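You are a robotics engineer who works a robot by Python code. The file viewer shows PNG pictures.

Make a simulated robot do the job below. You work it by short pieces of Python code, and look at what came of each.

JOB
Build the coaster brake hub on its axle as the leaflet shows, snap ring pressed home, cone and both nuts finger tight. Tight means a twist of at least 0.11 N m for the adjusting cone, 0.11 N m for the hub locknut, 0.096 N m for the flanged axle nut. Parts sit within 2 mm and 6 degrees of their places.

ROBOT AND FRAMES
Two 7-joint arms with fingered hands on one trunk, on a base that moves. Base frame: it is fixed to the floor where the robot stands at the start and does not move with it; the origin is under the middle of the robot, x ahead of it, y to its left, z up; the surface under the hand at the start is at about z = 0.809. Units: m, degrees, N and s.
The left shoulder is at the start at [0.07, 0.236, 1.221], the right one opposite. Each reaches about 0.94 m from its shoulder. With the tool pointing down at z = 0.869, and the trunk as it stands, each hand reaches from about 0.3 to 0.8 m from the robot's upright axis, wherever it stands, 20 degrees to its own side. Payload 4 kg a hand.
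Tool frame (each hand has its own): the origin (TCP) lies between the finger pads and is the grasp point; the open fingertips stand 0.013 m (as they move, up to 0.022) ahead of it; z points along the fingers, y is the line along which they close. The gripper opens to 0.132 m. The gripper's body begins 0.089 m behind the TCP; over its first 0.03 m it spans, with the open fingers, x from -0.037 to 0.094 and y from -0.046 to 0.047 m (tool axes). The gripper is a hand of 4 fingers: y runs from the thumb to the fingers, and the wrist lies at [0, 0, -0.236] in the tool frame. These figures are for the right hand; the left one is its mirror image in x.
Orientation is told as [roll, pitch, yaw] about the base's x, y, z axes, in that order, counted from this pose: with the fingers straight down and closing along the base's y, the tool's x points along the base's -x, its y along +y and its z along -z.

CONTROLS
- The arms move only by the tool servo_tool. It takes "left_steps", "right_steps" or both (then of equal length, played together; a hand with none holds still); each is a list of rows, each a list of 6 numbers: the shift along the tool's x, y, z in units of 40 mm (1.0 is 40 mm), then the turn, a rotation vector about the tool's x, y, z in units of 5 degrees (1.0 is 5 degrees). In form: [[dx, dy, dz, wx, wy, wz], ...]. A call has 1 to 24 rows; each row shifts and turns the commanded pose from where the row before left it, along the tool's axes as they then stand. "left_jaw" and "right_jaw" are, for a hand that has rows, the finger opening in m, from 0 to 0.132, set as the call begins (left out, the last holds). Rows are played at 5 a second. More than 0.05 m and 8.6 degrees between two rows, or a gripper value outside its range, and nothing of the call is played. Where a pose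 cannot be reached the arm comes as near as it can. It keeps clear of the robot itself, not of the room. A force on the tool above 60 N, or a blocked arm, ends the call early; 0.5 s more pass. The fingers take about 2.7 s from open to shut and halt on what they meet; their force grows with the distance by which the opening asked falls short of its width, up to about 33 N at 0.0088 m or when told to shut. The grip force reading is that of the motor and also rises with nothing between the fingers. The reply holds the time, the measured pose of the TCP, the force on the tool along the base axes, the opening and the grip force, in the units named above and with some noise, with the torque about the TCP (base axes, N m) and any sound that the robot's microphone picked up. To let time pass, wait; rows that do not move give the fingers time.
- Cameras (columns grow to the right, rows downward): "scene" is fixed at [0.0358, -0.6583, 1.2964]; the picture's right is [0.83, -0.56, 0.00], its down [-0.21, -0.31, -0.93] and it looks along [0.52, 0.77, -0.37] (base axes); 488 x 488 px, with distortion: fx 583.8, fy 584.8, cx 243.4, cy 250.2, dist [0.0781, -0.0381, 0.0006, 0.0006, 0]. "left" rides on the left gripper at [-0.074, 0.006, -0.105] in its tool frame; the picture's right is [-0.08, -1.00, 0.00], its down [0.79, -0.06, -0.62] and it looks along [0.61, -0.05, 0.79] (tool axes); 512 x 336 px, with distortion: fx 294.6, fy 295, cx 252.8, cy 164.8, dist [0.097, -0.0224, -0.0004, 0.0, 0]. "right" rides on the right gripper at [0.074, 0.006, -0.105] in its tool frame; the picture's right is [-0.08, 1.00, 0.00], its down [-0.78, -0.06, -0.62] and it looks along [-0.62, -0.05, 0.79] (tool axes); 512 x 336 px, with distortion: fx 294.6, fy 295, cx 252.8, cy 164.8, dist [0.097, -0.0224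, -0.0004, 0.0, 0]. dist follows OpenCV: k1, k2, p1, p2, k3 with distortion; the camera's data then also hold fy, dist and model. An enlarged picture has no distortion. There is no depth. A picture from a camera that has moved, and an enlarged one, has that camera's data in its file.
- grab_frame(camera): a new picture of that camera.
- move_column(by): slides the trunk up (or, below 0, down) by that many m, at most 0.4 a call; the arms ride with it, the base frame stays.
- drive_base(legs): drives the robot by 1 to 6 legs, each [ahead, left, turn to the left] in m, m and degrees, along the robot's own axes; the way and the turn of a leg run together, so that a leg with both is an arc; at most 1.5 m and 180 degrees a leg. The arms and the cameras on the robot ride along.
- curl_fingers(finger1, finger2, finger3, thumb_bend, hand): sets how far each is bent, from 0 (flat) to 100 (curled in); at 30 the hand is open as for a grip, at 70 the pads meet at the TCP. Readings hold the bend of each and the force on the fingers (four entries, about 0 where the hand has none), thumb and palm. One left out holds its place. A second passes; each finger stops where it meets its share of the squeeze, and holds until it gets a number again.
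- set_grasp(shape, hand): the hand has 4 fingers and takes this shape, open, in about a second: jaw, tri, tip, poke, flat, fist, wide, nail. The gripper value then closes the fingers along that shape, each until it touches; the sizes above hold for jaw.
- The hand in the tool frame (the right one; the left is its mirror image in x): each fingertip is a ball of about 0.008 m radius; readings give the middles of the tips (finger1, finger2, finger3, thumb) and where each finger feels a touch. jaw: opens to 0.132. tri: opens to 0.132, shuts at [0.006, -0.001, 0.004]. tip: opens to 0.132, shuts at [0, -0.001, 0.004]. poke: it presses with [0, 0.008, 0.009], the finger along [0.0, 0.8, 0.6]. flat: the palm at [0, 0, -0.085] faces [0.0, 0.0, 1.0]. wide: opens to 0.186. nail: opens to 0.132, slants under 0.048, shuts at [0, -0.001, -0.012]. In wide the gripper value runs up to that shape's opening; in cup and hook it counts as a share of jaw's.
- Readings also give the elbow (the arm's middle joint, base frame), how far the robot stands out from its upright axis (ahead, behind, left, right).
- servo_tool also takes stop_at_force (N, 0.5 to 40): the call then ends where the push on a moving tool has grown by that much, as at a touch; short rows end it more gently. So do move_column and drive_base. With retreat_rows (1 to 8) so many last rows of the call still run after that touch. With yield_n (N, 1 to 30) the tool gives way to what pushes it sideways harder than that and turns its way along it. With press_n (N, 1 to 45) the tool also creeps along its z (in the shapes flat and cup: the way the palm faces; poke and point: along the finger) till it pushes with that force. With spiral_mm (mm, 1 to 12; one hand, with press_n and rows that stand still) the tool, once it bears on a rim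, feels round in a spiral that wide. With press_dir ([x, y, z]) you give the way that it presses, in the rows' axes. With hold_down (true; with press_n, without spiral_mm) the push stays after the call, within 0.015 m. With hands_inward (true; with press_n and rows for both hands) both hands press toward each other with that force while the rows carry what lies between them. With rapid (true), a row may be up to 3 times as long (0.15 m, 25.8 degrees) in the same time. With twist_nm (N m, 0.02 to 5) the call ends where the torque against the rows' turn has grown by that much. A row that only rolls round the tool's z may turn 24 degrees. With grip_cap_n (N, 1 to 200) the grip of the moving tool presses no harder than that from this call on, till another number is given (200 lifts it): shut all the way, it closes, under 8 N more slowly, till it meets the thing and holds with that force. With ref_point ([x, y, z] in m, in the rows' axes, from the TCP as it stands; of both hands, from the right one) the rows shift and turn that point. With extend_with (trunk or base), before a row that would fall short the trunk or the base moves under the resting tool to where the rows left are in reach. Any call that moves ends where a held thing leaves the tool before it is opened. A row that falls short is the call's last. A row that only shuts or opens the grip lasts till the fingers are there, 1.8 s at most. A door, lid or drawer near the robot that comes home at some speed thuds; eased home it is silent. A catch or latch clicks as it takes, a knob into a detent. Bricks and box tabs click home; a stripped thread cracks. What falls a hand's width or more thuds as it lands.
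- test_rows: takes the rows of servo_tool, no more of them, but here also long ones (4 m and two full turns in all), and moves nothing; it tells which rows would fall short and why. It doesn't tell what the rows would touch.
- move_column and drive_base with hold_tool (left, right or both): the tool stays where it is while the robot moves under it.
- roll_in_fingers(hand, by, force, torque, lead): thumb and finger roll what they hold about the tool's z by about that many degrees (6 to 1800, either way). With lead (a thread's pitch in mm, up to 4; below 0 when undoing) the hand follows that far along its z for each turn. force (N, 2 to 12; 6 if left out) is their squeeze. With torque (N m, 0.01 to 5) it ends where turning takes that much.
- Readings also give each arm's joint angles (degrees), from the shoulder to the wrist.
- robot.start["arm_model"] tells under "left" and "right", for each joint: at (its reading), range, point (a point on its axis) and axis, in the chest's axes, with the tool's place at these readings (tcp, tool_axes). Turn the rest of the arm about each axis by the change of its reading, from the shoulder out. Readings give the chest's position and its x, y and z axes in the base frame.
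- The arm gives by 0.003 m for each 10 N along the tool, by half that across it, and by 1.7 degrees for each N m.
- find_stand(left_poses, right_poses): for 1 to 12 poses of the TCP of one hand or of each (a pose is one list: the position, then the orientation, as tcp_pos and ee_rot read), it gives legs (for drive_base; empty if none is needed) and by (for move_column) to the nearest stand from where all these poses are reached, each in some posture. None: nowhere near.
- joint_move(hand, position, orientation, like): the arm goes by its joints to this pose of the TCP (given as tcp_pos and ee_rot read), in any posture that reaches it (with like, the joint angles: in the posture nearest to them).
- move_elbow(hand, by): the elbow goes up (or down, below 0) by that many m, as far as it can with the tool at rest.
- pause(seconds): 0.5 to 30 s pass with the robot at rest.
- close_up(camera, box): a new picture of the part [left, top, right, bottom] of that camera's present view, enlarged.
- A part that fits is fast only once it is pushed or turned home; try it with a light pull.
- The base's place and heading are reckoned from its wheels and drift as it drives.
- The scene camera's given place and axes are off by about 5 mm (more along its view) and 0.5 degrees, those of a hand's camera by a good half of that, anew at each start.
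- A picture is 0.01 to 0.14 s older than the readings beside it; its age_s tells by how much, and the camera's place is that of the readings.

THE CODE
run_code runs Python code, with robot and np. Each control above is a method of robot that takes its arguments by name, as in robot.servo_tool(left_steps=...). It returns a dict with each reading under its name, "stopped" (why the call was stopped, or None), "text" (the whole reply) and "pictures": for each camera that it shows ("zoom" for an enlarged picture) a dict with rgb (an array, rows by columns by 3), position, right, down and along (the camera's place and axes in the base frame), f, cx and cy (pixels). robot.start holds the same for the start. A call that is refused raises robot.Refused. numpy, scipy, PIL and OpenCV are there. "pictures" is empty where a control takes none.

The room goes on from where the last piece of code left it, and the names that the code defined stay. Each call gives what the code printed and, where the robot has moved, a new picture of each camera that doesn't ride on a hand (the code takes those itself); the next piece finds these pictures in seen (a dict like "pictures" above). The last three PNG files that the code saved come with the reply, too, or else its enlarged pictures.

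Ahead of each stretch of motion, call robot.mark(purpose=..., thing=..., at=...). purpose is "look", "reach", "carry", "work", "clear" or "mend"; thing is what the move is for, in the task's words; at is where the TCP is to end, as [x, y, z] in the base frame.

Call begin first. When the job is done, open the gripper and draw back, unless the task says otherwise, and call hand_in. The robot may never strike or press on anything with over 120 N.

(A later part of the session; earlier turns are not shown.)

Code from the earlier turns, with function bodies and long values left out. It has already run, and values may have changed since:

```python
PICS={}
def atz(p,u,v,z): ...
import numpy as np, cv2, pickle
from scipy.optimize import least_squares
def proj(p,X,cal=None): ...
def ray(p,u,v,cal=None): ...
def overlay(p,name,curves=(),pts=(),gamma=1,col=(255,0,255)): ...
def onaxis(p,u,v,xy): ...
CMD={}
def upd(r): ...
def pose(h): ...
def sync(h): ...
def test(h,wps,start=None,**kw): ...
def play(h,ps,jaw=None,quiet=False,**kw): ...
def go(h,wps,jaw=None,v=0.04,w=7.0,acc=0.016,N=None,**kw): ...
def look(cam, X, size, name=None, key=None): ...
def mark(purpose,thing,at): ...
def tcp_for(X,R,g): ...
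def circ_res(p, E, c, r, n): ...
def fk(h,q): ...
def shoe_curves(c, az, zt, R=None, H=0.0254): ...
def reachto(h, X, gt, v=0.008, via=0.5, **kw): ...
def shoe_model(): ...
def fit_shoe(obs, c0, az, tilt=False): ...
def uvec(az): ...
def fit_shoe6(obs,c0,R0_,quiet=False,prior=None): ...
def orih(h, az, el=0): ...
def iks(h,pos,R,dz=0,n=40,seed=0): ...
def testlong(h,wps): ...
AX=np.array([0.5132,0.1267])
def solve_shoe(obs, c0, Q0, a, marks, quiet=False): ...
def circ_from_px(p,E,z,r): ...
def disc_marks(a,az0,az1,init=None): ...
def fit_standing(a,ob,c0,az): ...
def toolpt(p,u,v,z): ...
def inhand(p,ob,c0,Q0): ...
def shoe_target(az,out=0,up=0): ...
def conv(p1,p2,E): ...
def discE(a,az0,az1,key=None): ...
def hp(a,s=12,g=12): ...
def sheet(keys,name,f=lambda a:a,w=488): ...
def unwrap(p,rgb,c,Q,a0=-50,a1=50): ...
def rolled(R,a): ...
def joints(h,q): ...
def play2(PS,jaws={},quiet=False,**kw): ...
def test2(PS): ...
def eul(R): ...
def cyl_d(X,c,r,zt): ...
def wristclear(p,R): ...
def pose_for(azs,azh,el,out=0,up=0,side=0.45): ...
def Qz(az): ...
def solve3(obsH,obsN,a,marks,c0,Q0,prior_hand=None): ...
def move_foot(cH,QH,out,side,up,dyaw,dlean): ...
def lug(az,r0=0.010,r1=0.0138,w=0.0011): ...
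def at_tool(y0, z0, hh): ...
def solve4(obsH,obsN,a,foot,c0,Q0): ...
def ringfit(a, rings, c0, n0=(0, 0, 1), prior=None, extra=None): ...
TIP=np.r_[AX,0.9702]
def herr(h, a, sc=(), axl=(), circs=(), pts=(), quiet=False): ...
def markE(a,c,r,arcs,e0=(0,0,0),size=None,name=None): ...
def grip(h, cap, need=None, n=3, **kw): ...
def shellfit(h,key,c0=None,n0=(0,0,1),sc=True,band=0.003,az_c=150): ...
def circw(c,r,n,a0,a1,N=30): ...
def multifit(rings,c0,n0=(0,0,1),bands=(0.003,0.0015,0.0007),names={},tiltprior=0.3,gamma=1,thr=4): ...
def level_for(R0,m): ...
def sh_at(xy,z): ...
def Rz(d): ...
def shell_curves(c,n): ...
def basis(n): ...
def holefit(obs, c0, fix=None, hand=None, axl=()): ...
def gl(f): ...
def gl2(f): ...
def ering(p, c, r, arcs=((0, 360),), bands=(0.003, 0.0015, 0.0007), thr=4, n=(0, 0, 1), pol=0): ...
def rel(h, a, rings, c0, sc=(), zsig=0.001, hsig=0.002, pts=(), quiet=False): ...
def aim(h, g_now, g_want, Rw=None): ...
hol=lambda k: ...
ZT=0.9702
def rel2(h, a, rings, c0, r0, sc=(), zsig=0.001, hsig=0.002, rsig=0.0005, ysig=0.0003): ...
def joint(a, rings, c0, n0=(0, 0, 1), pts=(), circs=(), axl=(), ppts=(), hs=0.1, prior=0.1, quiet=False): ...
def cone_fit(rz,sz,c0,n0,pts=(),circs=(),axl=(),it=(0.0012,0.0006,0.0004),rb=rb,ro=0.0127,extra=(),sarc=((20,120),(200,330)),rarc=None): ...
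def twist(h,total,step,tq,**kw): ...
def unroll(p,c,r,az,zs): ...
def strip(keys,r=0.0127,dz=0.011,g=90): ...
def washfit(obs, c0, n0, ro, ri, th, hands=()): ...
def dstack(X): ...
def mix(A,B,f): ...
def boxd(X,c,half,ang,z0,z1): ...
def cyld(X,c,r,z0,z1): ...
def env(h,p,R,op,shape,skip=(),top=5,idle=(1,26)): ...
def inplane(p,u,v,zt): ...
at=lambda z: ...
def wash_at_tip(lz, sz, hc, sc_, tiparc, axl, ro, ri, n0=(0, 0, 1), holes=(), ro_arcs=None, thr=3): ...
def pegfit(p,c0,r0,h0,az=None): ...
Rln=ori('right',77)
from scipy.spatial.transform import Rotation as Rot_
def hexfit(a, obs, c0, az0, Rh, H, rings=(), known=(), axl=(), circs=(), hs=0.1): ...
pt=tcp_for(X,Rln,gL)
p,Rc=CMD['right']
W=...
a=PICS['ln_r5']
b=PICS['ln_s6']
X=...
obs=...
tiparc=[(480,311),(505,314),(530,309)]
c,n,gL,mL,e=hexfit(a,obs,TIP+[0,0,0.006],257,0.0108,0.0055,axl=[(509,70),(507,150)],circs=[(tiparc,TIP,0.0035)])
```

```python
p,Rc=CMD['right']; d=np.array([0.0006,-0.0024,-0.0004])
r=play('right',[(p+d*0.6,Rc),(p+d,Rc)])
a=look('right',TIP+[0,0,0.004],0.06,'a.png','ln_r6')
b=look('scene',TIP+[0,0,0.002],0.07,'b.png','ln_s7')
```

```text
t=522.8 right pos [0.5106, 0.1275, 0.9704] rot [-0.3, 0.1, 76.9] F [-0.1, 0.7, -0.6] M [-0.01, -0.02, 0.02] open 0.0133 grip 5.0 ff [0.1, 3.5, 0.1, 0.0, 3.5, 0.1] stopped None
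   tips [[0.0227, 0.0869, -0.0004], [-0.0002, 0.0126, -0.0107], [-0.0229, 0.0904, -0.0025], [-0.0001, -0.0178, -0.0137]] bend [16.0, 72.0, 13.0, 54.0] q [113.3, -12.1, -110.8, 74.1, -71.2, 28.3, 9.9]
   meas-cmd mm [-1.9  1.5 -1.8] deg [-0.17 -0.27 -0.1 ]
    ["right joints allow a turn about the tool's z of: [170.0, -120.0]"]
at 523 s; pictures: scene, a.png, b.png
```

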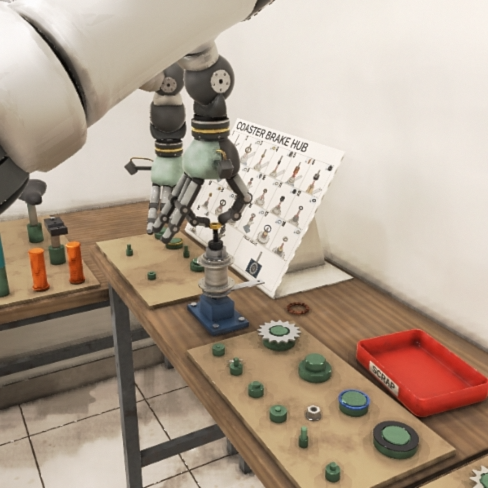

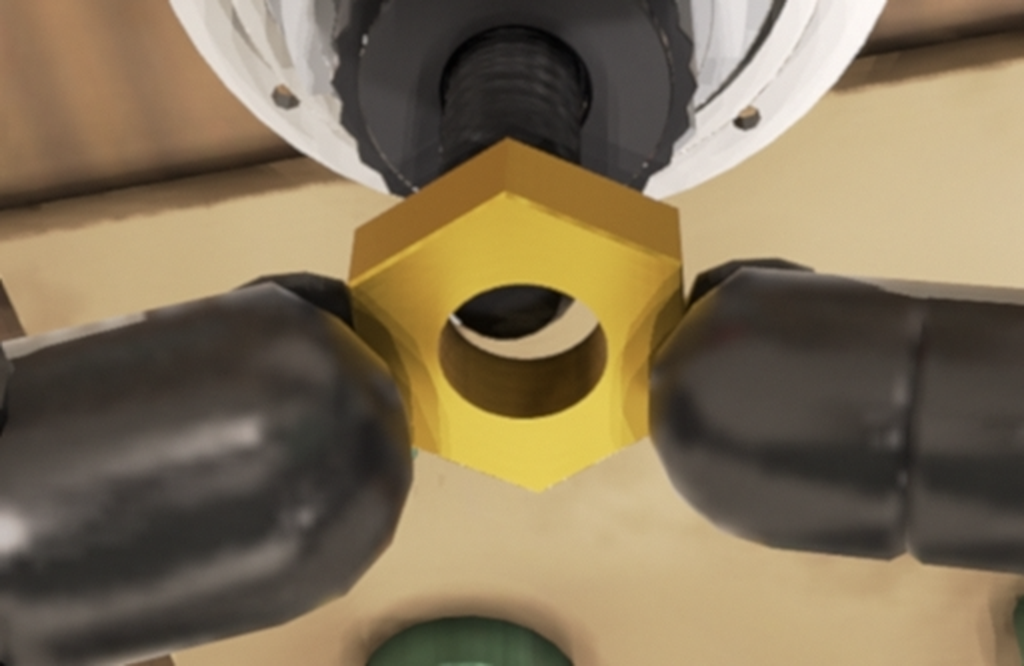

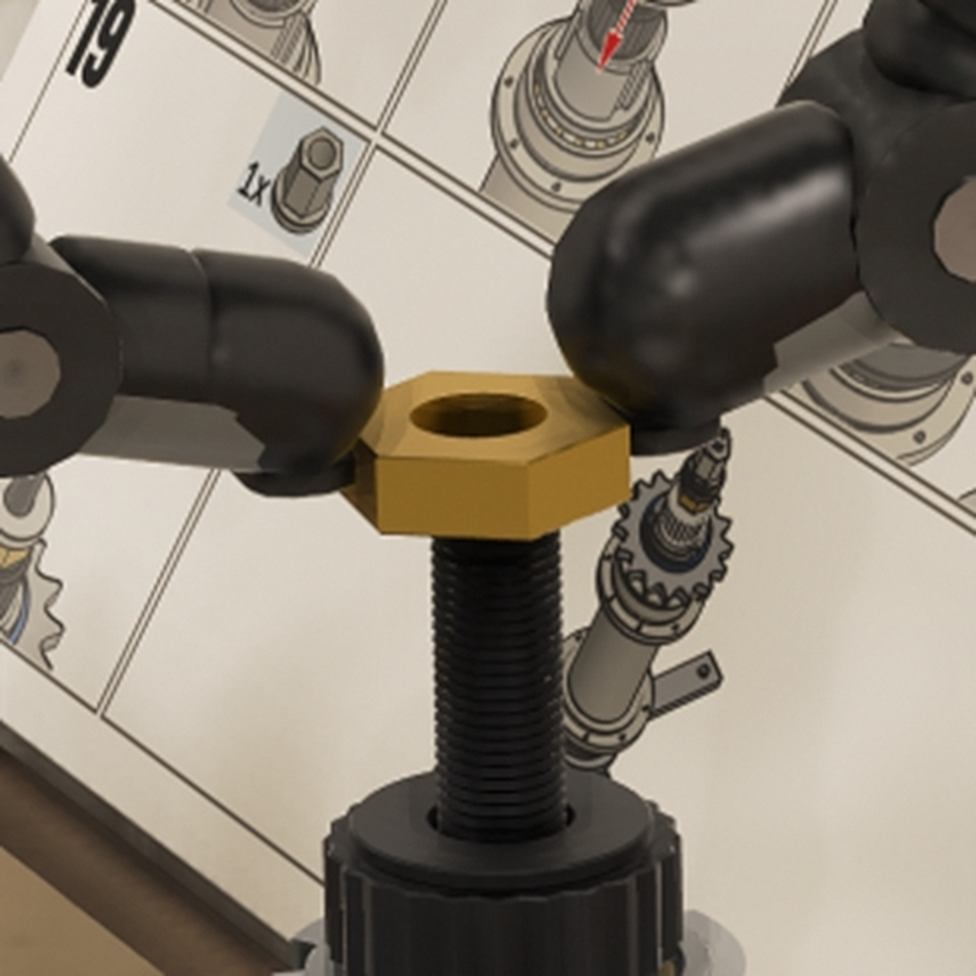

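```python
a=PICS['ln_r6']; b=PICS['ln_s7']
obs=[(a,0,0,505,191),(a,-1,0,681,260),(a,3,0,538,492),(a,1,0,350,285),(a,0,1,507,137),(a,-1,1,678,209),(a,1,1,356,230),
     (b,0,0,527,462),(b,-1,0,377,457),(b,1,0,629,425),(b,3,0,428,371),(b,0,1,529,541),(b,-1,1,379,532),(b,1,1,630,502)]
tiparc=[(466,327),(485,336),(507,339),(530,334),(550,322)]
c,n,gL,mL,e=hexfit(a,obs,TIP+[0,0,0.006],257,0.0108,0.0055,axl=[(514,90),(510,155)],circs=[(tiparc,TIP,0.0035)])
```

```text
c [0.5115 0.1259 0.9777] c-TIP [-1.7 -0.8  7.5] n [0.004 0.    1.   ] tilt 0.2 az 257.4 hand [-0.6 -0.1  0.8] in tool [ 1.1 -1.8 -6.5] [ 0.001 -0.009 -1.   ] R,H [0.06 0.12] max 0.23
at 523 s; pictures: none, as the robot has not moved
```

```python
p,Rc=CMD['right']; d=np.array([0.0014,0.0006,-0.001])
r=play('right',[(p+d*0.6,Rc),(p+d,Rc)])
a=look('right',TIP+[0,0,0.004],0.06,'a.png','ln_r7')
b=look('scene',TIP+[0,0,0.002],0.07,'b.png','ln_s8')
```

```text
t=523.6 right pos [0.5135, 0.1266, 0.97] rot [-0.3, 0.1, 76.9] F [-0.6, -0.4, 0.2] M [0.0, -0.01, 0.0] open 0.0133 grip 5.4 ff [0.0, 3.5, 0.0, 0.0, 3.5, 0.1] stopped None
   tips [[0.0227, 0.0869, -0.0004], [-0.0002, 0.0126, -0.0107], [-0.0229, 0.0904, -0.0025], [-0.0001, -0.0178, -0.0137]] bend [16.0, 72.0, 13.0, 54.0] q [113.1, -12.4, -111.1, 73.4, -71.2, 28.5, 9.5]
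   meas-cmd mm [-0.4 -0.  -1.2] deg [-0.17 -0.27 -0.1 ]
    ["right joints allow a turn about the tool's z of: [170.0, -120.0]"]
at 524 s; pictures: scene, a.png, b.png
```

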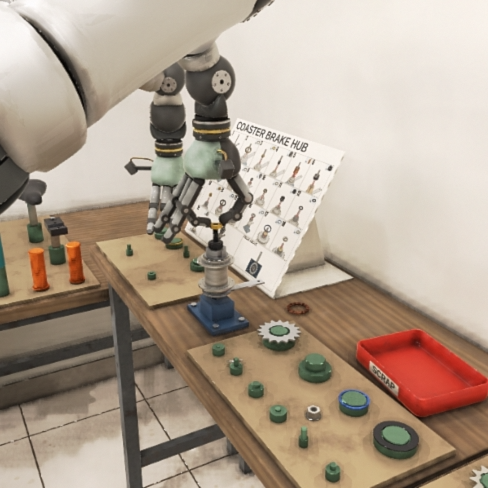

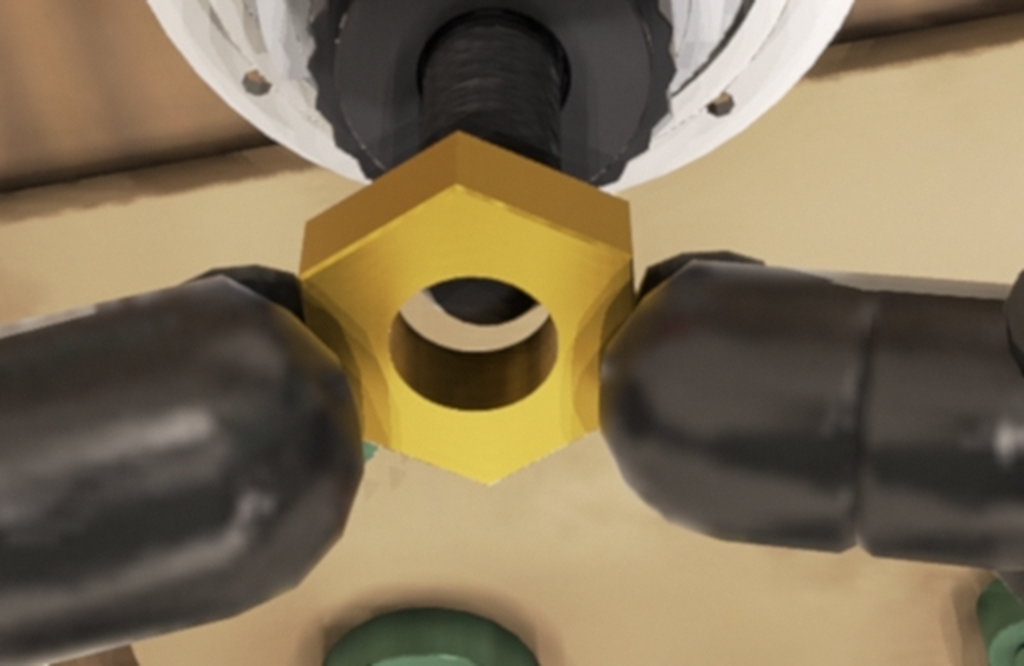

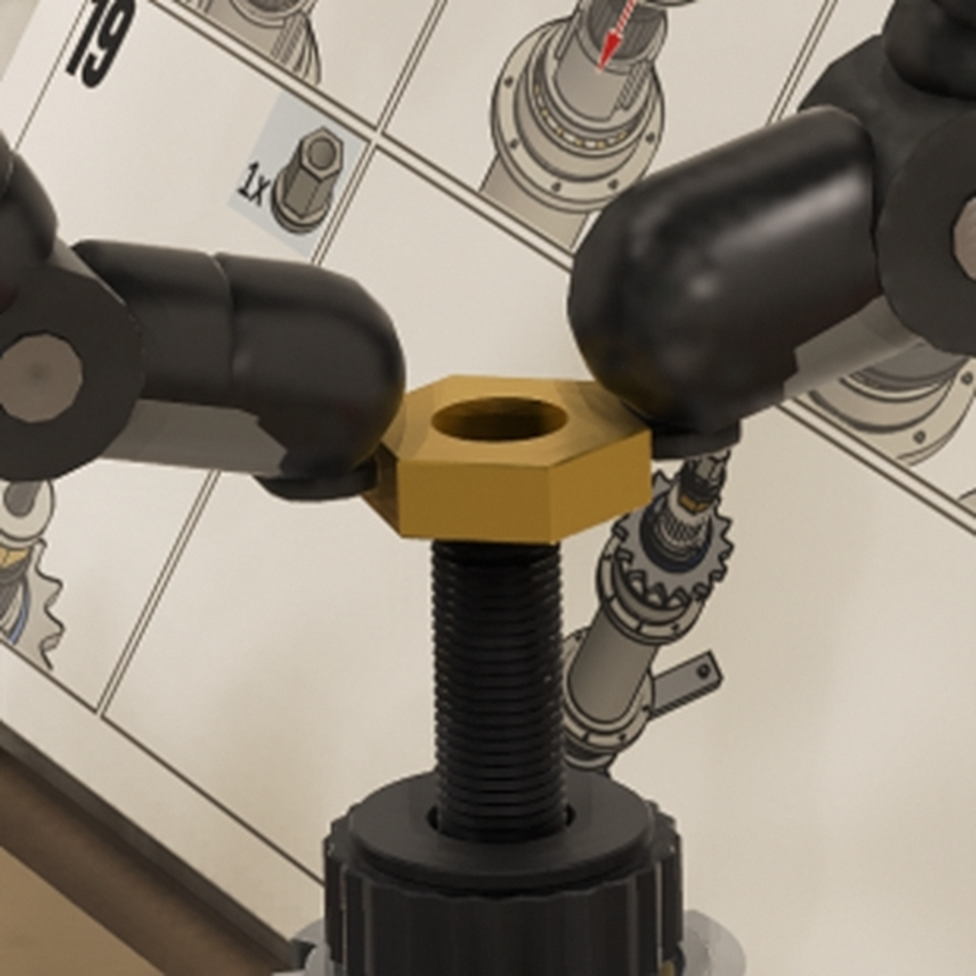

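```python
a=PICS['ln_r7']; b=PICS['ln_s8']
obs=[(a,0,0,457,183),(a,-1,0,632,253),(a,3,0,489,486),(a,1,0,301,277),(a,0,1,459,130),(a,-1,1,628,201),(a,1,1,307,222),
     (b,0,0,549,465),(b,-1,0,398,460),(b,1,0,651,428),(b,3,0,449,375),(b,0,1,551,544),(b,-1,1,401,536),(b,1,1,652,505)]
tiparc=[(442,310),(462,321),(485,325),(508,320),(528,308)]
c,n,gL,mL,e=hexfit(a,obs,TIP+[0,0,0.006],257,0.0108,0.0055,axl=[(494,75),(491,135)],circs=[(tiparc,TIP,0.0035)])
d=np.r_[AX-c[:2],0]
if np.linalg.norm(d)<0.0009:
    p,Rc=CMD['right']
    r=play('right',[(p+d*0.6+[0,0,-z],Rc) for z in (0.001,0.002,0.003,0.004,0.0052,0.0065,0.008)],stop_at_force=2.0)
    a=look('right',TIP+[0,0,0.0],0.06,'a.png','ln_r8')
    b=look('scene',TIP+[0,0,-0.004],0.07,'b.png','ln_s9')
```

```text
c [0.5137 0.1265 0.9768] c-TIP [ 0.5 -0.2  6.6] n [0.002 0.002 1.   ] tilt 0.2 az 257.2 hand [-1.4  1.1  0.6] in tool [ 0.9 -1.8 -6.3] [-0.001 -0.006 -1.   ] R,H [0.1  0.15] max 0.26
t=525.5 right pos [0.5115, 0.1265, 0.962] rot [-0.3, 0.1, 76.9] F [0.0, 1.3, -0.2] M [0.01, -0.02, -0.01] open 0.0133 grip 5.4 ff [0.0, 4.0, 0.1, 0.1, 3.6, 0.0] stopped None
   tips [[0.0227, 0.0869, -0.0004], [-0.0002, 0.0126, -0.0107], [-0.0229, 0.0904, -0.0025], [-0.0001, -0.0178, -0.0137]] bend [16.0, 72.0, 13.0, 54.0] q [113.0, -12.5, -112.5, 74.2, -69.3, 28.5, 10.6]
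   meas-cmd mm [-2.1 -0.3 -1.2] deg [-0.17 -0.27 -0.1 ]
    ["right joints allow a turn about the tool's z of: [170.0, -120.0]"]
at 525 s; pictures: scene, a.png, b.png
```

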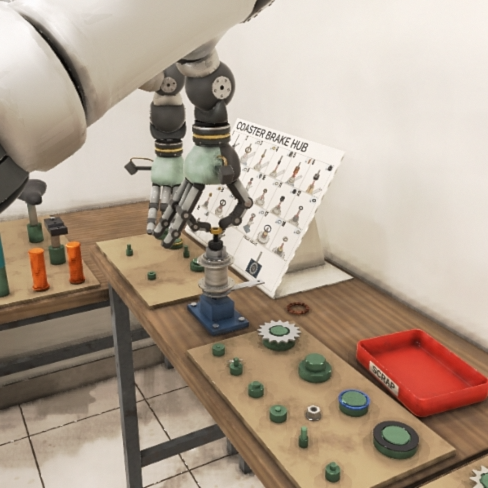

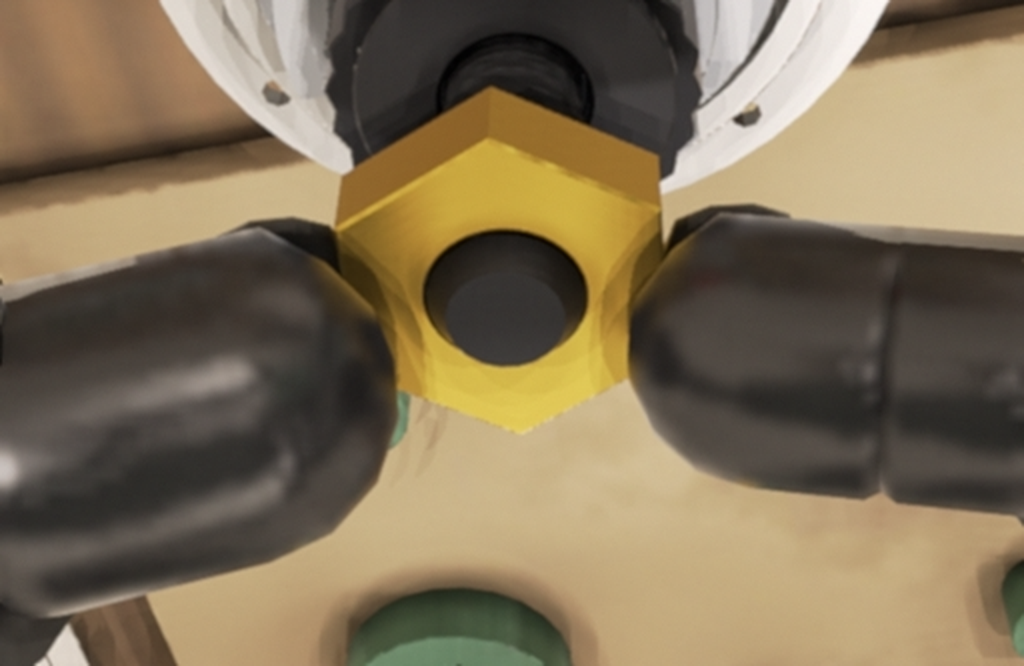

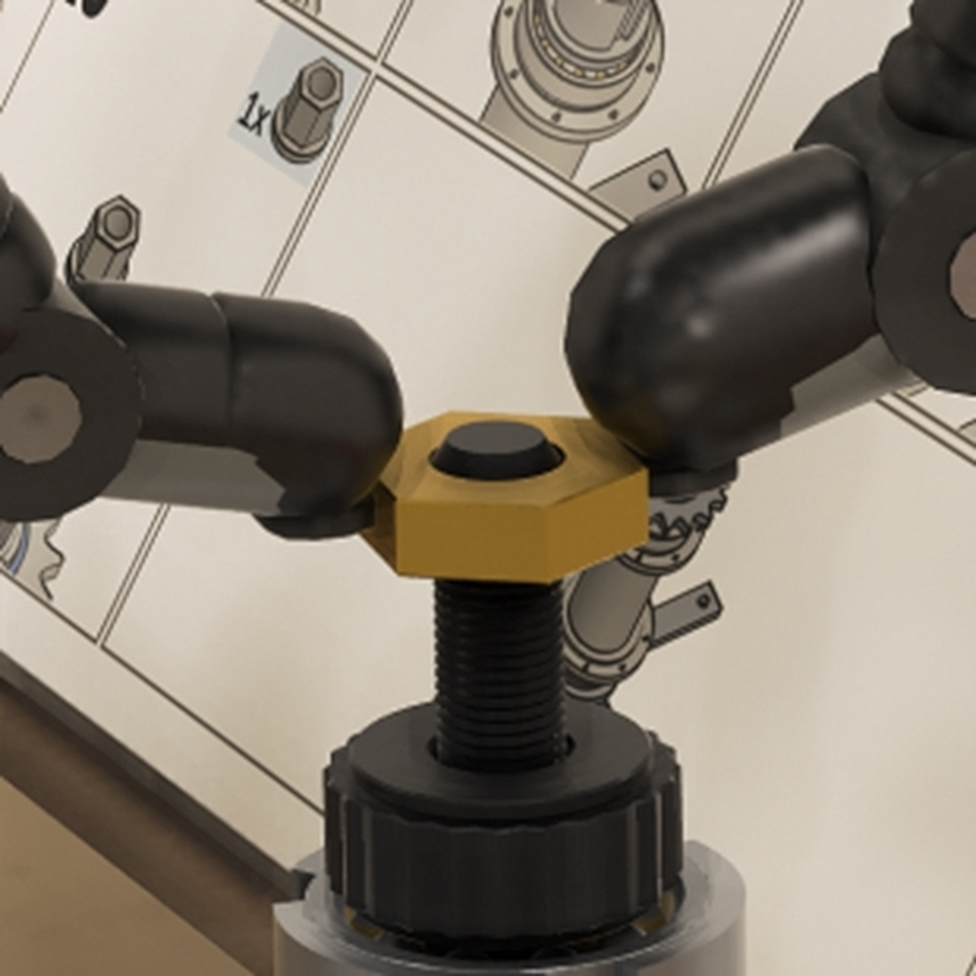

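```python
p,Rc=CMD['right']
r=play('right',[(p+[0,0,-z],Rc) for z in (0.002,0.005,0.008,0.010,0.0115,0.0127,0.0137,0.0147,0.0157)],stop_at_force=1.8)
b=look('scene',TIP+[0,0,-0.014],0.07,'b.png','ln_s10')
```

```text
t=527.3 right pos [0.5119, 0.1274, 0.9505] rot [-0.3, 0.1, 76.9] F [-0.1, 0.9, 0.5] M [-0.03, -0.01, -0.01] open 0.0132 grip 5.3 ff [0.0, 4.3, 0.1, 0.1, 3.8, 0.0] stopped stopped in row 7 (right hand): the force on the tool changed by as much as was asked; the commanded pose now lies on the row's line, as far along as the tool got
   tips [[0.0227, 0.0869, -0.0004], [-0.0002, 0.0126, -0.0107], [-0.0229, 0.0904, -0.0025], [-0.0001, -0.0178, -0.0137]] bend [16.0, 72.0, 13.0, 54.0] q [111.8, -12.7, -113.0, 74.0, -68.7, 27.5, 10.8]
   meas-cmd mm [0. 0. 0.] deg [0. 0. 0.]
    ["right joints allow a turn about the tool's z of: [170.0, -120.0]", "stopped in row 7 (right hand): the force on the tool changed by as much as was asked; the commanded pose now lies on the row's line, as far along as the tool got"]
at 527 s; pictures: scene, b.png
```

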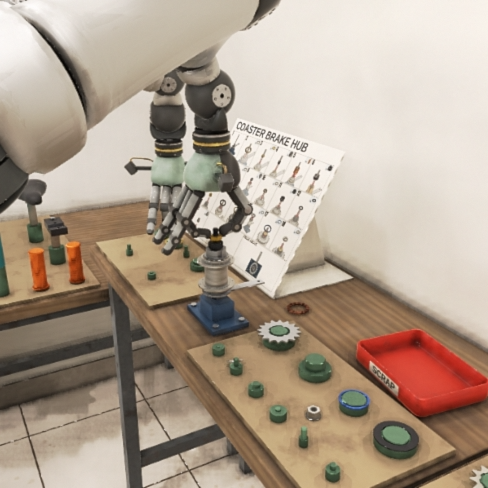

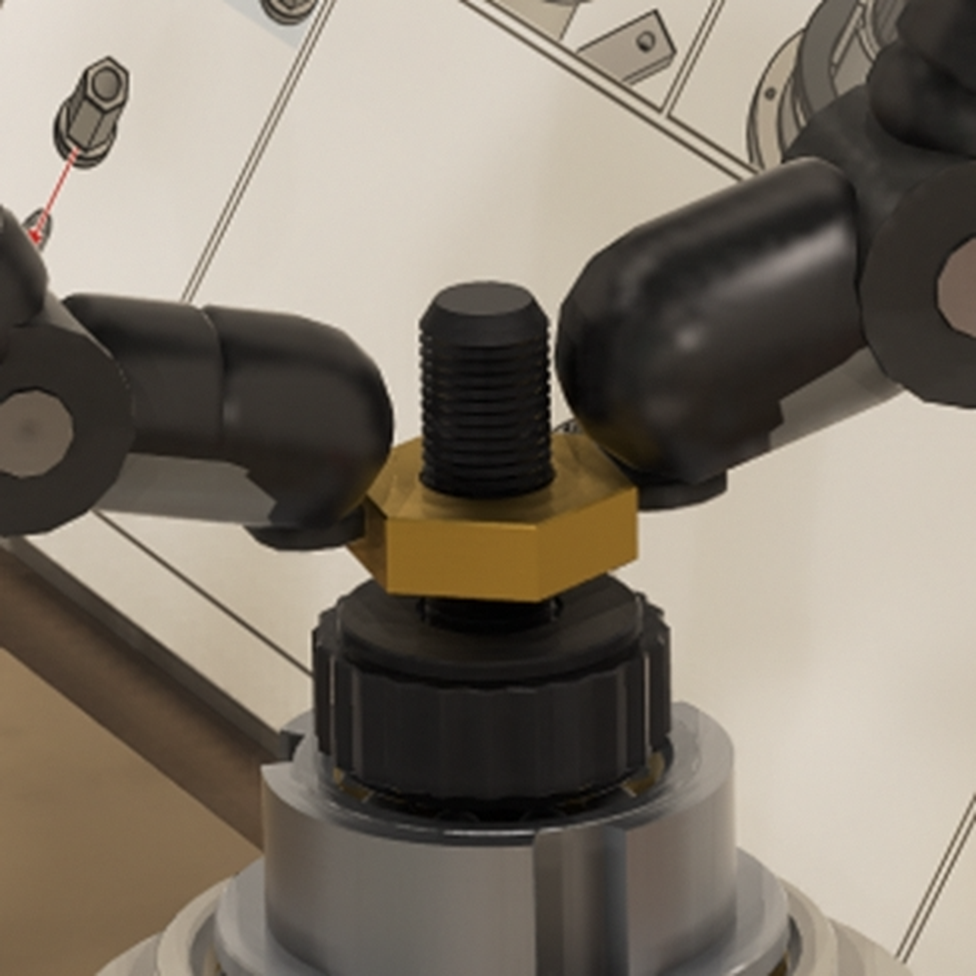

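```python
mark('work','hub locknut',np.r_[AX,0.957])
r=robot.set_grasp(shape='tip',hand='right'); upd(r)
p,Rc=CMD['right']; Rt=pose('right')[1]
d=Rt@np.array([0.0009,-0.0008,0]); d[2]=0.0095
r=play('right',[(p+d*f,Rln) for f in (0.3,0.6,0.85,1,1,1,1,1,1,1)],jaw=0.028)
a=look('right',np.r_[AX,0.956],0.06,'a.png','ln_r9')
b=look('scene',np.r_[AX,0.956],0.07,'b.png','ln_s11')
```

```text
t=530.7 right pos [0.5121, 0.1256, 0.9612] rot [-0.1, 0.2, 77.4] F [-0.5, 0.2, 0.3] M [-0.02, 0.02, 0.03] open 0.0314 grip 1.6 ff [0.0, 0.0, 0.0, 0.0, 0.0, 0.0] stopped None
   tips [[0.0232, 0.1017, -0.0113], [0.0, 0.0196, 0.0039], [-0.0231, 0.1006, -0.0113], [0.0001, -0.028, 0.0037]] bend [2.0, 63.0, 2.0, 59.0] q [112.8, -12.4, -112.5, 74.2, -69.4, 28.4, 10.0]
   meas-cmd mm [-0.4 -0.7  1.2] deg [-0.22 -0.05  0.4 ]
    ["right joints allow a turn about the tool's z of: [170.0, -120.0]"]
at 531 s; pictures: scene, a.png, b.png
```

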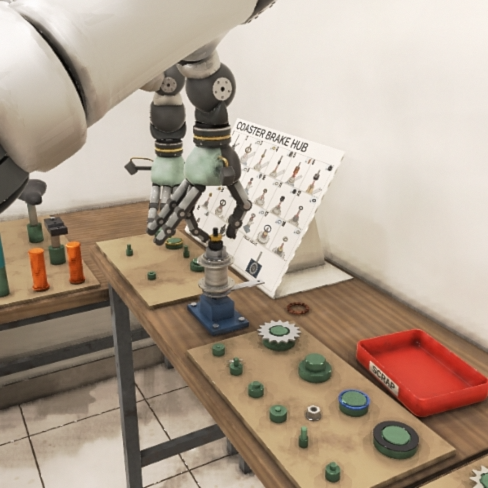

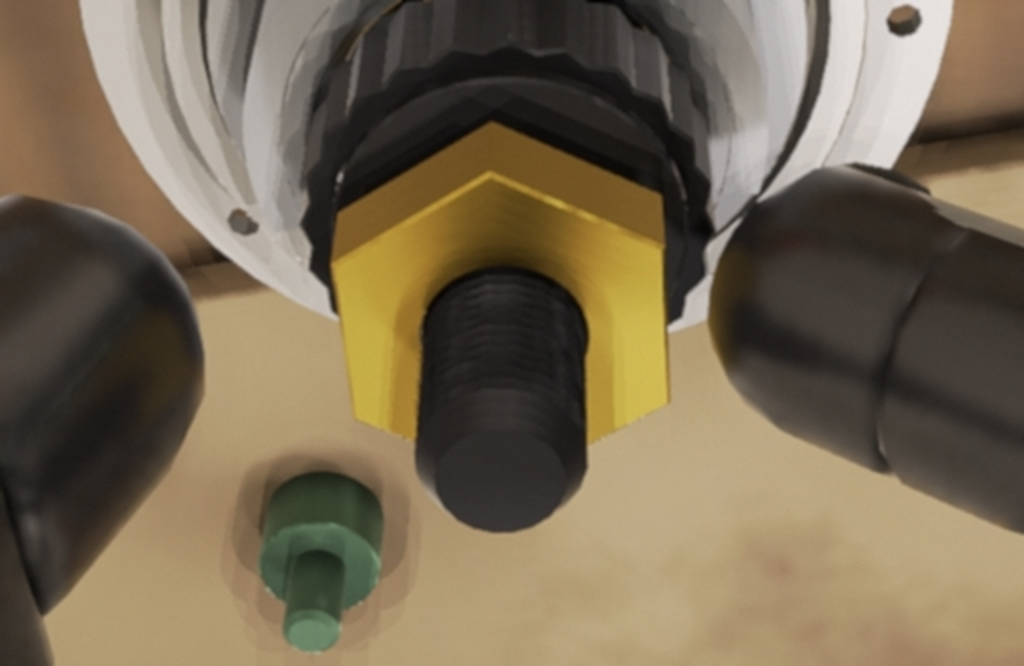

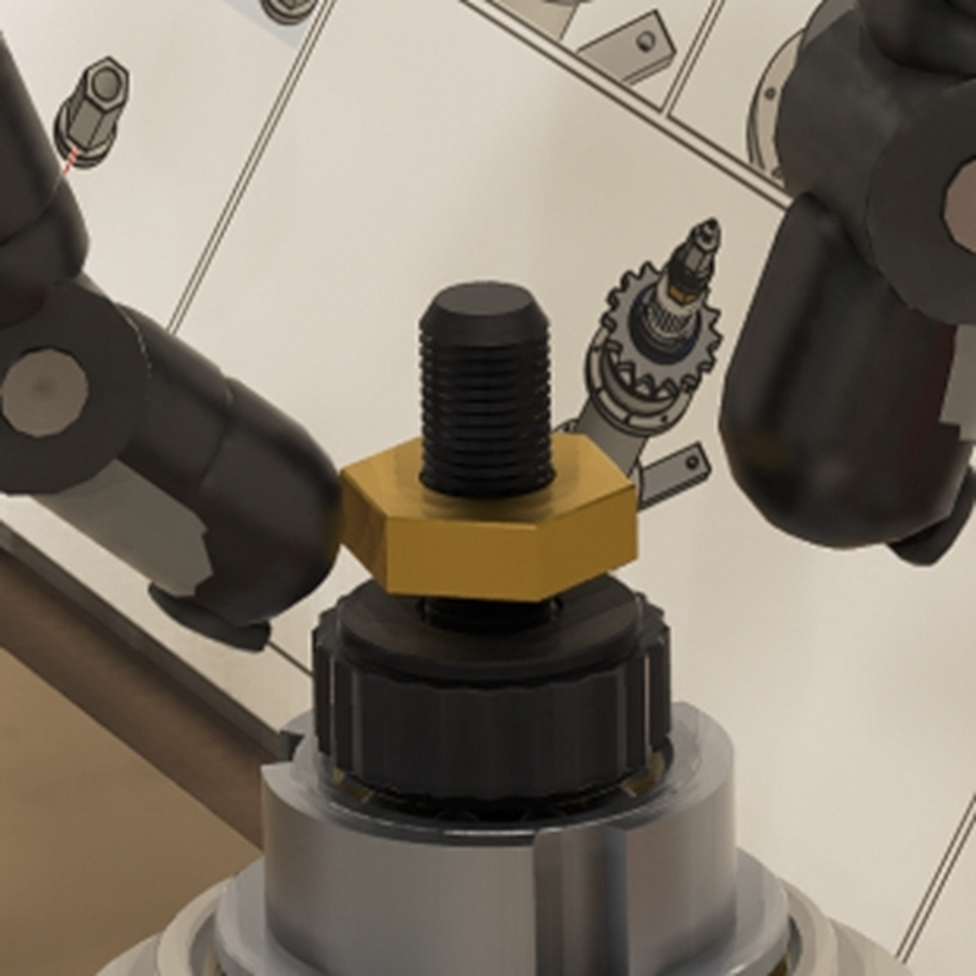

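```python
a=PICS['ln_r9']; b=PICS['ln_s11']; a['dp']=np.zeros(6)
obs=[(a,0,0,491,172),(a,-1,0,663,244),(a,-2,0,668,403),(a,2,0,357,421),(a,1,0,333,264),(a,0,1,493,121),(a,-1,1,661,193),(a,1,1,338,211),
     (b,0,0,536,524),(b,-1,0,386,518),(b,1,0,636,487),(b,-2,0,342,470),(b,2,0,586,434),(b,0,1,539,602),(b,-1,1,388,594),(b,1,1,637,560)]
tiparc=[(435,485),(450,513),(475,527),(502,531),(530,524),(553,505),(565,480),(500,430)]
c,n,gL,mL,e=hexfit(a,obs,np.r_[AX,0.9567],257,0.0108,0.0055,axl=[(505,320),(502,440)],circs=[(tiparc,TIP,0.0035)])
print('ball z',onaxis(b,236,516,(AX+0.0196*np.array([np.cos(np.radians(167)),np.sin(np.radians(167))]))),onaxis(b,850,418,(AX-0.027*np.array([np.cos(np.radians(167)),np.sin(np.radians(167))]))))
```

```text
c [0.513  0.1265 0.9568] c-TIP [ -0.2  -0.2 -13.4] n [-0.001 -0.004  1.   ] tilt 0.2 az 257.0 hand [-0.5  0.3 -0.2] in tool [-0.8 -1.3  4.2] [ 0.008 -0.002 -1.   ] R,H [0.07 0.21] max 0.23
ball z [0.4946 0.1308 0.9563] [0.5401 0.1202 0.9575]
at 531 s; pictures: none, as the robot has not moved
```

```python
p,Rc=CMD['right']; Rt=pose('right')[1]
d=Rt@np.array([-0.0007,-0.0002,0]); d[2]=-0.0022
r=play('right',[(p+d*0.6,Rc),(p+d,Rc)])
r=robot.roll_in_fingers(hand='right',by=1080,force=6,torque=0.14,lead=0.5); upd(r); sync('right'); print(r['text'][:900])
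a=look('right',np.r_[AX,0.956],0.06,'a.png','ln_r10')
b=look('scene',np.r_[AX,0.956],0.07,'b.png','ln_s12')
```

```text
t=531.6 right pos [0.5119, 0.1274, 0.9586] rot [-0.1, 0.2, 77.4] F [0.5, 0.4, 0.6] M [0.0, -0.01, -0.01] open 0.029 grip 0.2 ff [0.0, 0.0, 0.0, 0.0, 0.0, 0.0] stopped None
   tips [[0.0232, 0.1017, -0.0113], [0.0007, 0.0219, 0.0047], [-0.0232, 0.1006, -0.0109], [0.0, -0.024, 0.0036]] bend [2.0, 62.0, 2.0, 61.0] q [112.6, -12.7, -112.7, 73.9, -69.2, 28.3, 10.0]
   meas-cmd mm [-0.9  0.4  0.8] deg [-0.22 -0.05  0.4 ]
    ["right joints allow a turn about the tool's z of: [170.0, -120.0]"]
t: 594.0
left_tcp_pos: [0.5999, 0.4553, 0.8704]
left_ee_rot: [0.0, -0.8, 140.2]
left_force: [-0.5, -0.5, -0.3]
left_mean force: [0.04, -0.05, -0.06]
left_moment: [0.04, 0.0, -0.01]
left_opening: 0.0471
left_grasp_force: 0.1
left_shape: nail
left_bend: [2.0, 60.0, 1.0, 42.0]
left_finger forces: [0.0, 0.0, 0.1, 0.0, 0.0, 0.1]
left_fingertips: [[-0.0233, 0.1003, -0.0103], [0.0001, 0.0304, -0.0113], [0.0227, 0.1033, -0.0123], [0.0, -0.0324, -0.0121]]
left_joint angles: [106.2, 46.0, -129.5, 69.5, -68.1, 19.5, -16.5]
left_elbow: [0.3235, 0.4693, 1.2761]
right_tcp_pos: [0.5132, 0.125, 0.958]
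right_ee_rot: [-0.1, 0.0, -73.4]
right_force: [0.5, 0.2, 0.5]
right_mean force: [-0.08, 0.28, -0.01]
right_moment: [-0.03, 0.0, 0.0]
right_opening: 0.0208
right_grasp_force: 0.2
right_shape: tip
right_bend: [7.0, 63.0, 1.0, 63.0]
right_finger forces: [0.0, 0.0, 0.0, 0.0, 0.0, 0.0]
right_fingertips: [[0.022
at 594 s; pictures: scene, a.png, b.png
```

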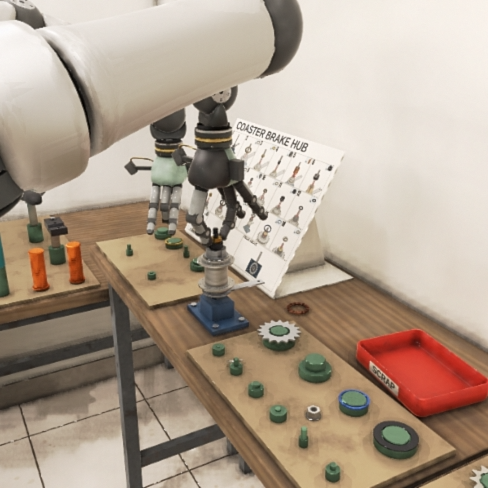

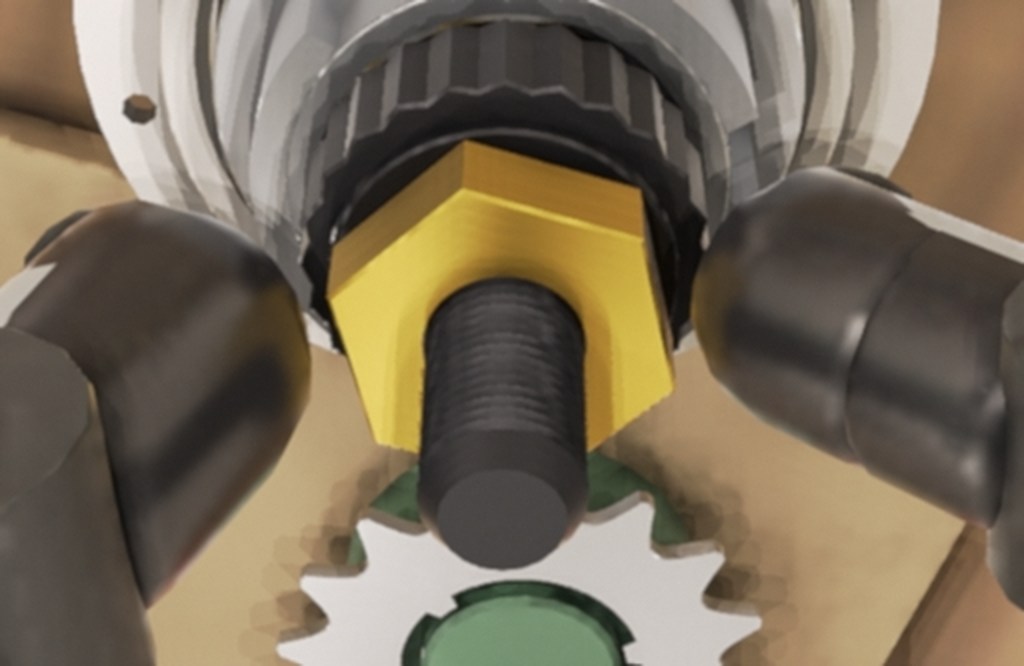

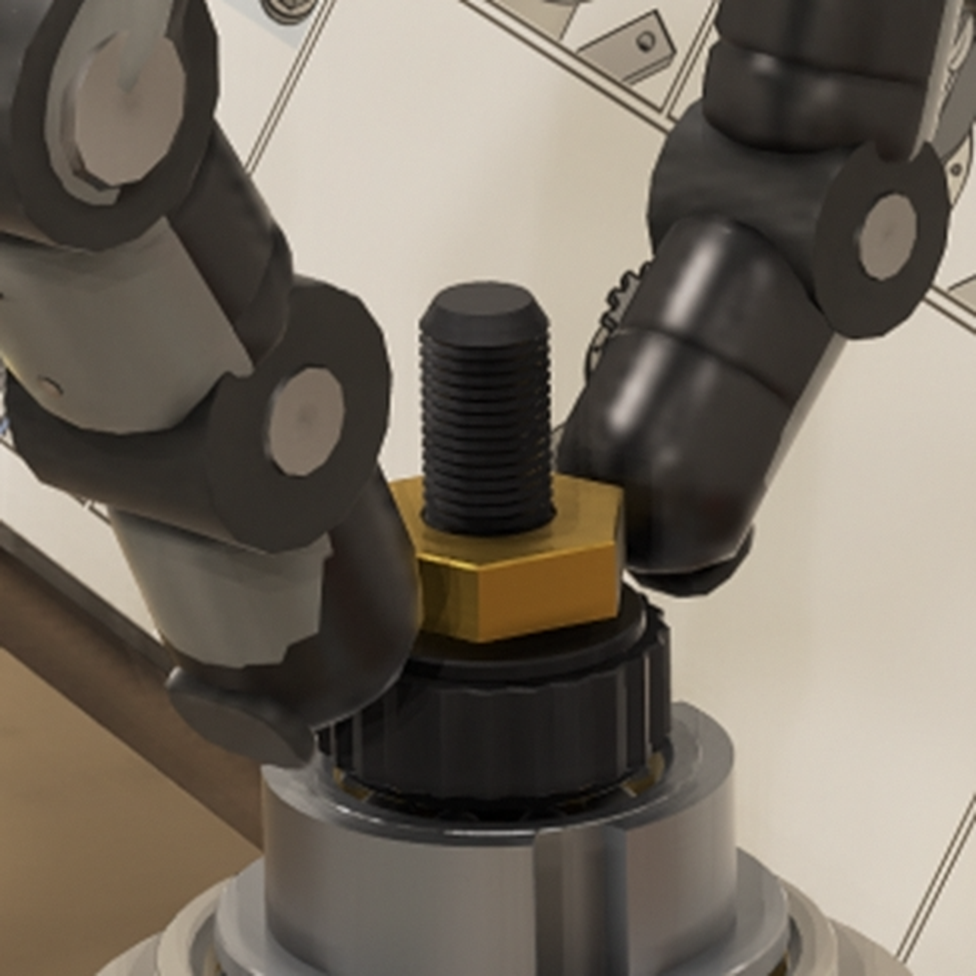

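```python
print(r['text'][900:])
a=PICS['ln_r10']; b=PICS['ln_s12']; a['dp']=np.zeros(6)
# hand camera at az 107; top corner in the picture ~ az 120
obs=[(a,0,0,464,189),(a,-1,0,642,238),(a,-2,0,674,394),(a,2,0,376,442),(a,1,0,330,298),(a,0,1,465,140),(a,-1,1,639,187),(a,1,1,333,246),
     (b,2,0,477,566),(b,3,0,616,540),(b,4,0,623,487),(b,2,1,479,643),(b,3,1,618,615)]
tiparc=[(437,520),(450,550),(475,565),(502,569),(530,563),(555,545),(567,520),(502,469)]
c,n,gL,mL,e=hexfit(a,obs,np.r_[AX,0.954],117,0.0108,0.0056,axl=[(505,330),(503,470)],circs=[(tiparc,TIP,0.0035)])
```

```text
9, 0.0959, -0.0061], [0.0011, 0.0191, 0.0063], [-0.0231, 0.1007, -0.0116], [-0.0002, -0.0211, 0.0041]]
right_joint angles: [102.0, -10.9, -97.8, 68.0, -84.9, 14.6, 152.1]
right_elbow: [0.4006, -0.1442, 1.2885]
trunk travel left (down, up): [-0.701, 0.239]
robot x, y, heading: [-0.0017, 0.0027, -0.1]
stands out: [0.66, 0.288, 0.552, 0.3]
chest position: [0.0047, 0.0011, 1.2215]
chest axes: [[1.0, 0.0, -0.0041], [0.0, 1.0, -0.0021], [0.0041, 0.0021, 1.0]]
fingers rolled: 1050.0
strokes: 7
c [0.5132 0.1268 0.9538] c-TIP [  0.    0.1 -16.4] n [-0.003  0.015  1.   ] tilt 0.9 az 114.6 hand [ 0.2  2.2 -0.6] in tool [-0.4 -0.2  3.6] [ 0.015 -0.    -1.   ] R,H [0.09 0.15] max 0.26
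at 594 s; pictures: none, as the robot has not moved
```

```python
r=robot.roll_in_fingers(hand='right',by=900,force=6,torque=0.14,lead=0.1); upd(r); sync('right'); print(r['text'][r['text'].find('right_tcp_pos'):])
a=look('right',np.r_[AX,0.954],0.06,'a.png','ln_r11')
b=look('scene',np.r_[AX,0.956],0.07,'b.png','ln_s13')
```

```text
right_tcp_pos: [0.5129, 0.1265, 0.9651]
right_ee_rot: [1.5, 0.5, -34.9]
right_force: [0.5, -0.6, 0.5]
right_mean force: [-0.32, 0.17, -0.04]
right_moment: [-0.03, -0.01, 0.0]
right_opening: 0.0209
right_grasp_force: 0.1
right_shape: tip
right_bend: [1.0, 64.0, 1.0, 63.0]
right_finger forces: [0.1, 0.0, 0.0, 0.0, 0.1, 0.0]
right_fingertips: [[0.0231, 0.1033, -0.0118], [-0.0002, 0.0187, 0.0057], [-0.023, 0.1026, -0.0116], [-0.0001, -0.0206, 0.003]]
right_joint angles: [103.5, -9.1, -98.1, 71.3, -82.8, 15.5, 115.7]
right_elbow: [0.4004, -0.1463, 1.2976]
trunk travel left (down, up): [-0.701, 0.239]
robot x, y, heading: [-0.0017, 0.0027, -0.1]
stands out: [0.66, 0.288, 0.552, 0.299]
chest position: [0.0047, 0.001, 1.2215]
chest axes: [[1.0, 0.0, -0.0041], [0.0, 1.0, -0.0021], [0.0041, 0.0021, 1.0]]
fingers rolled: 512.0
strokes: 6
stopped: the twist at the wrist rose to the torque asked for
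at 649 s; pictures: scene, a.png, b.png
```

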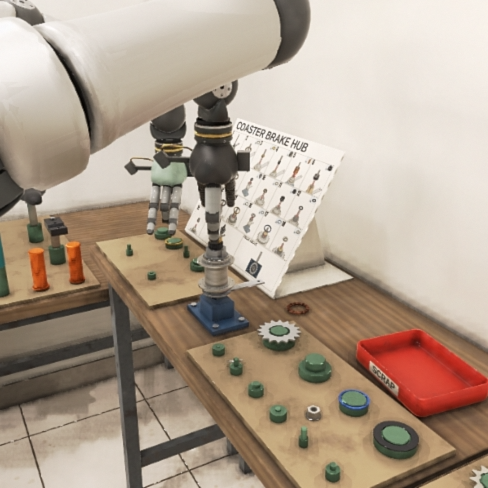

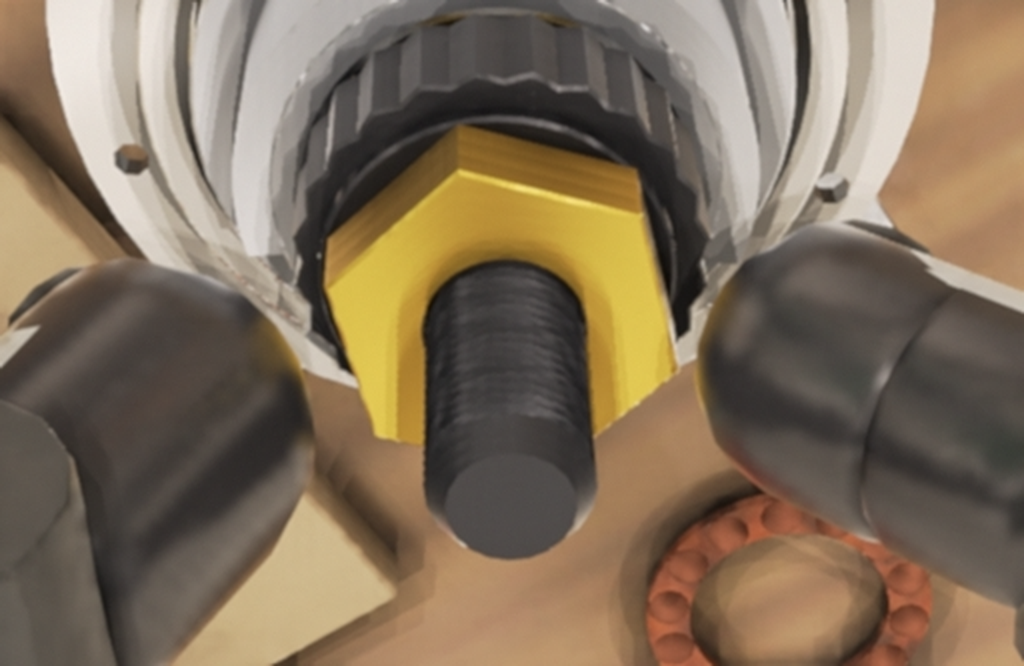

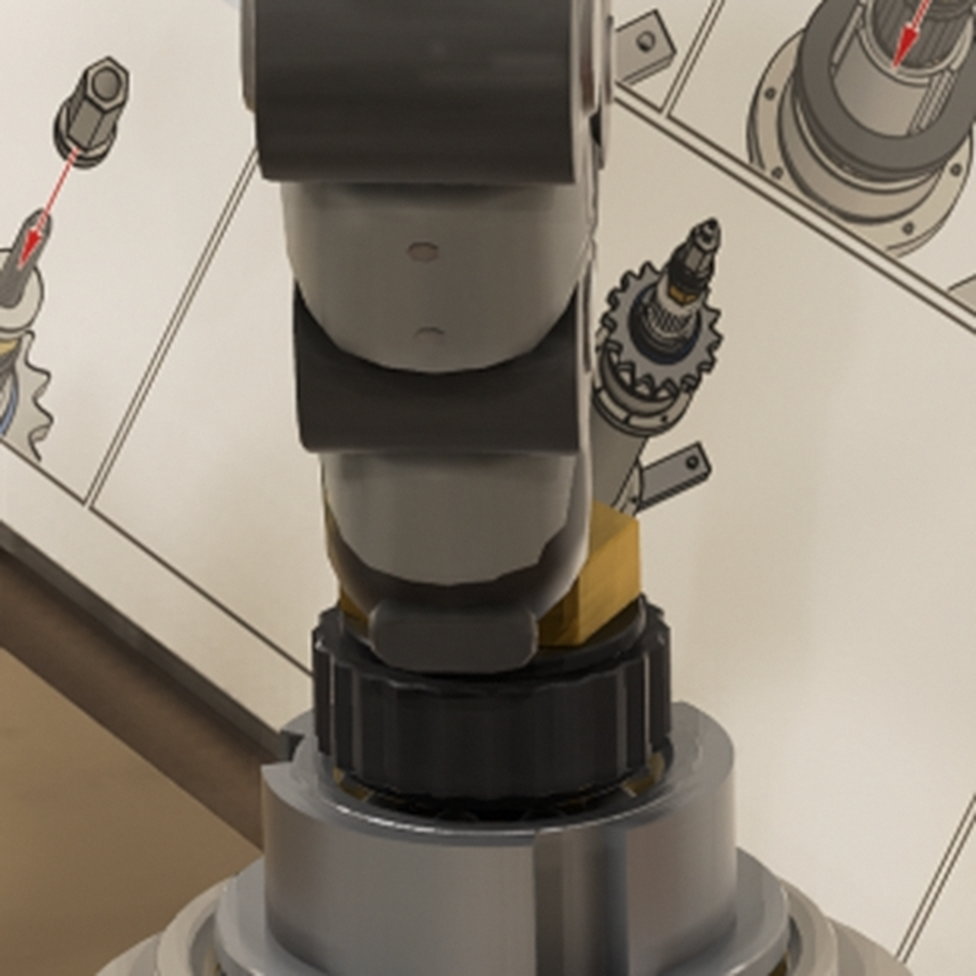

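```python
a=PICS['ln_r11']; b=PICS['ln_s13']; a['dp']=np.zeros(6)
obs=[(a,0,0,458,169),(a,-1,0,641,213),(a,-2,0,677,368),(a,2,0,375,436),(a,1,0,325,286),(a,0,1,459,124),(a,-1,1,638,168),(a,1,1,328,238),
     (b,3,0,638,520),(b,3,1,640,597),(b,2,1,580,644)]
tiparc=[(446,505),(458,537),(482,554),(511,559),(540,553),(565,533),(576,505),(511,454)]
c,n,gL,mL,e=hexfit(a,obs,np.r_[AX,0.953],152,0.0108,0.0056,axl=[(505,320),(509,460)],circs=[(tiparc,TIP,0.0035)])
overlay(a,'o1.png',[circw(np.r_[AX,0.9463],0.01075,(0,0,1),0,360,60),circw(c,0.00487,n,0,360,36)],pts=[hol(k) for k in range(8)],gamma=0.6)
w=PICS['w_s2']; E,cw=ering(w,atz(w,487,605,0.9463),0.01075,bands=(0.001,0.0005)); print('washer top',onaxis(w,*proj(w,cw),AX))
```

```text
c [0.5132 0.1267 0.9525] c-TIP [  0.    0.  -17.7] n [-0.003  0.015  1.   ] tilt 0.8 az 154.2 hand [-0.3  0.8  0.1] in tool [-0.9 -0.4 12.7] [ 0.019  0.037 -0.999] R,H [0.03 0.04] max 0.24
washer top [0.5131 0.1268 0.9466]
at 649 s; pictures: o1.png
```

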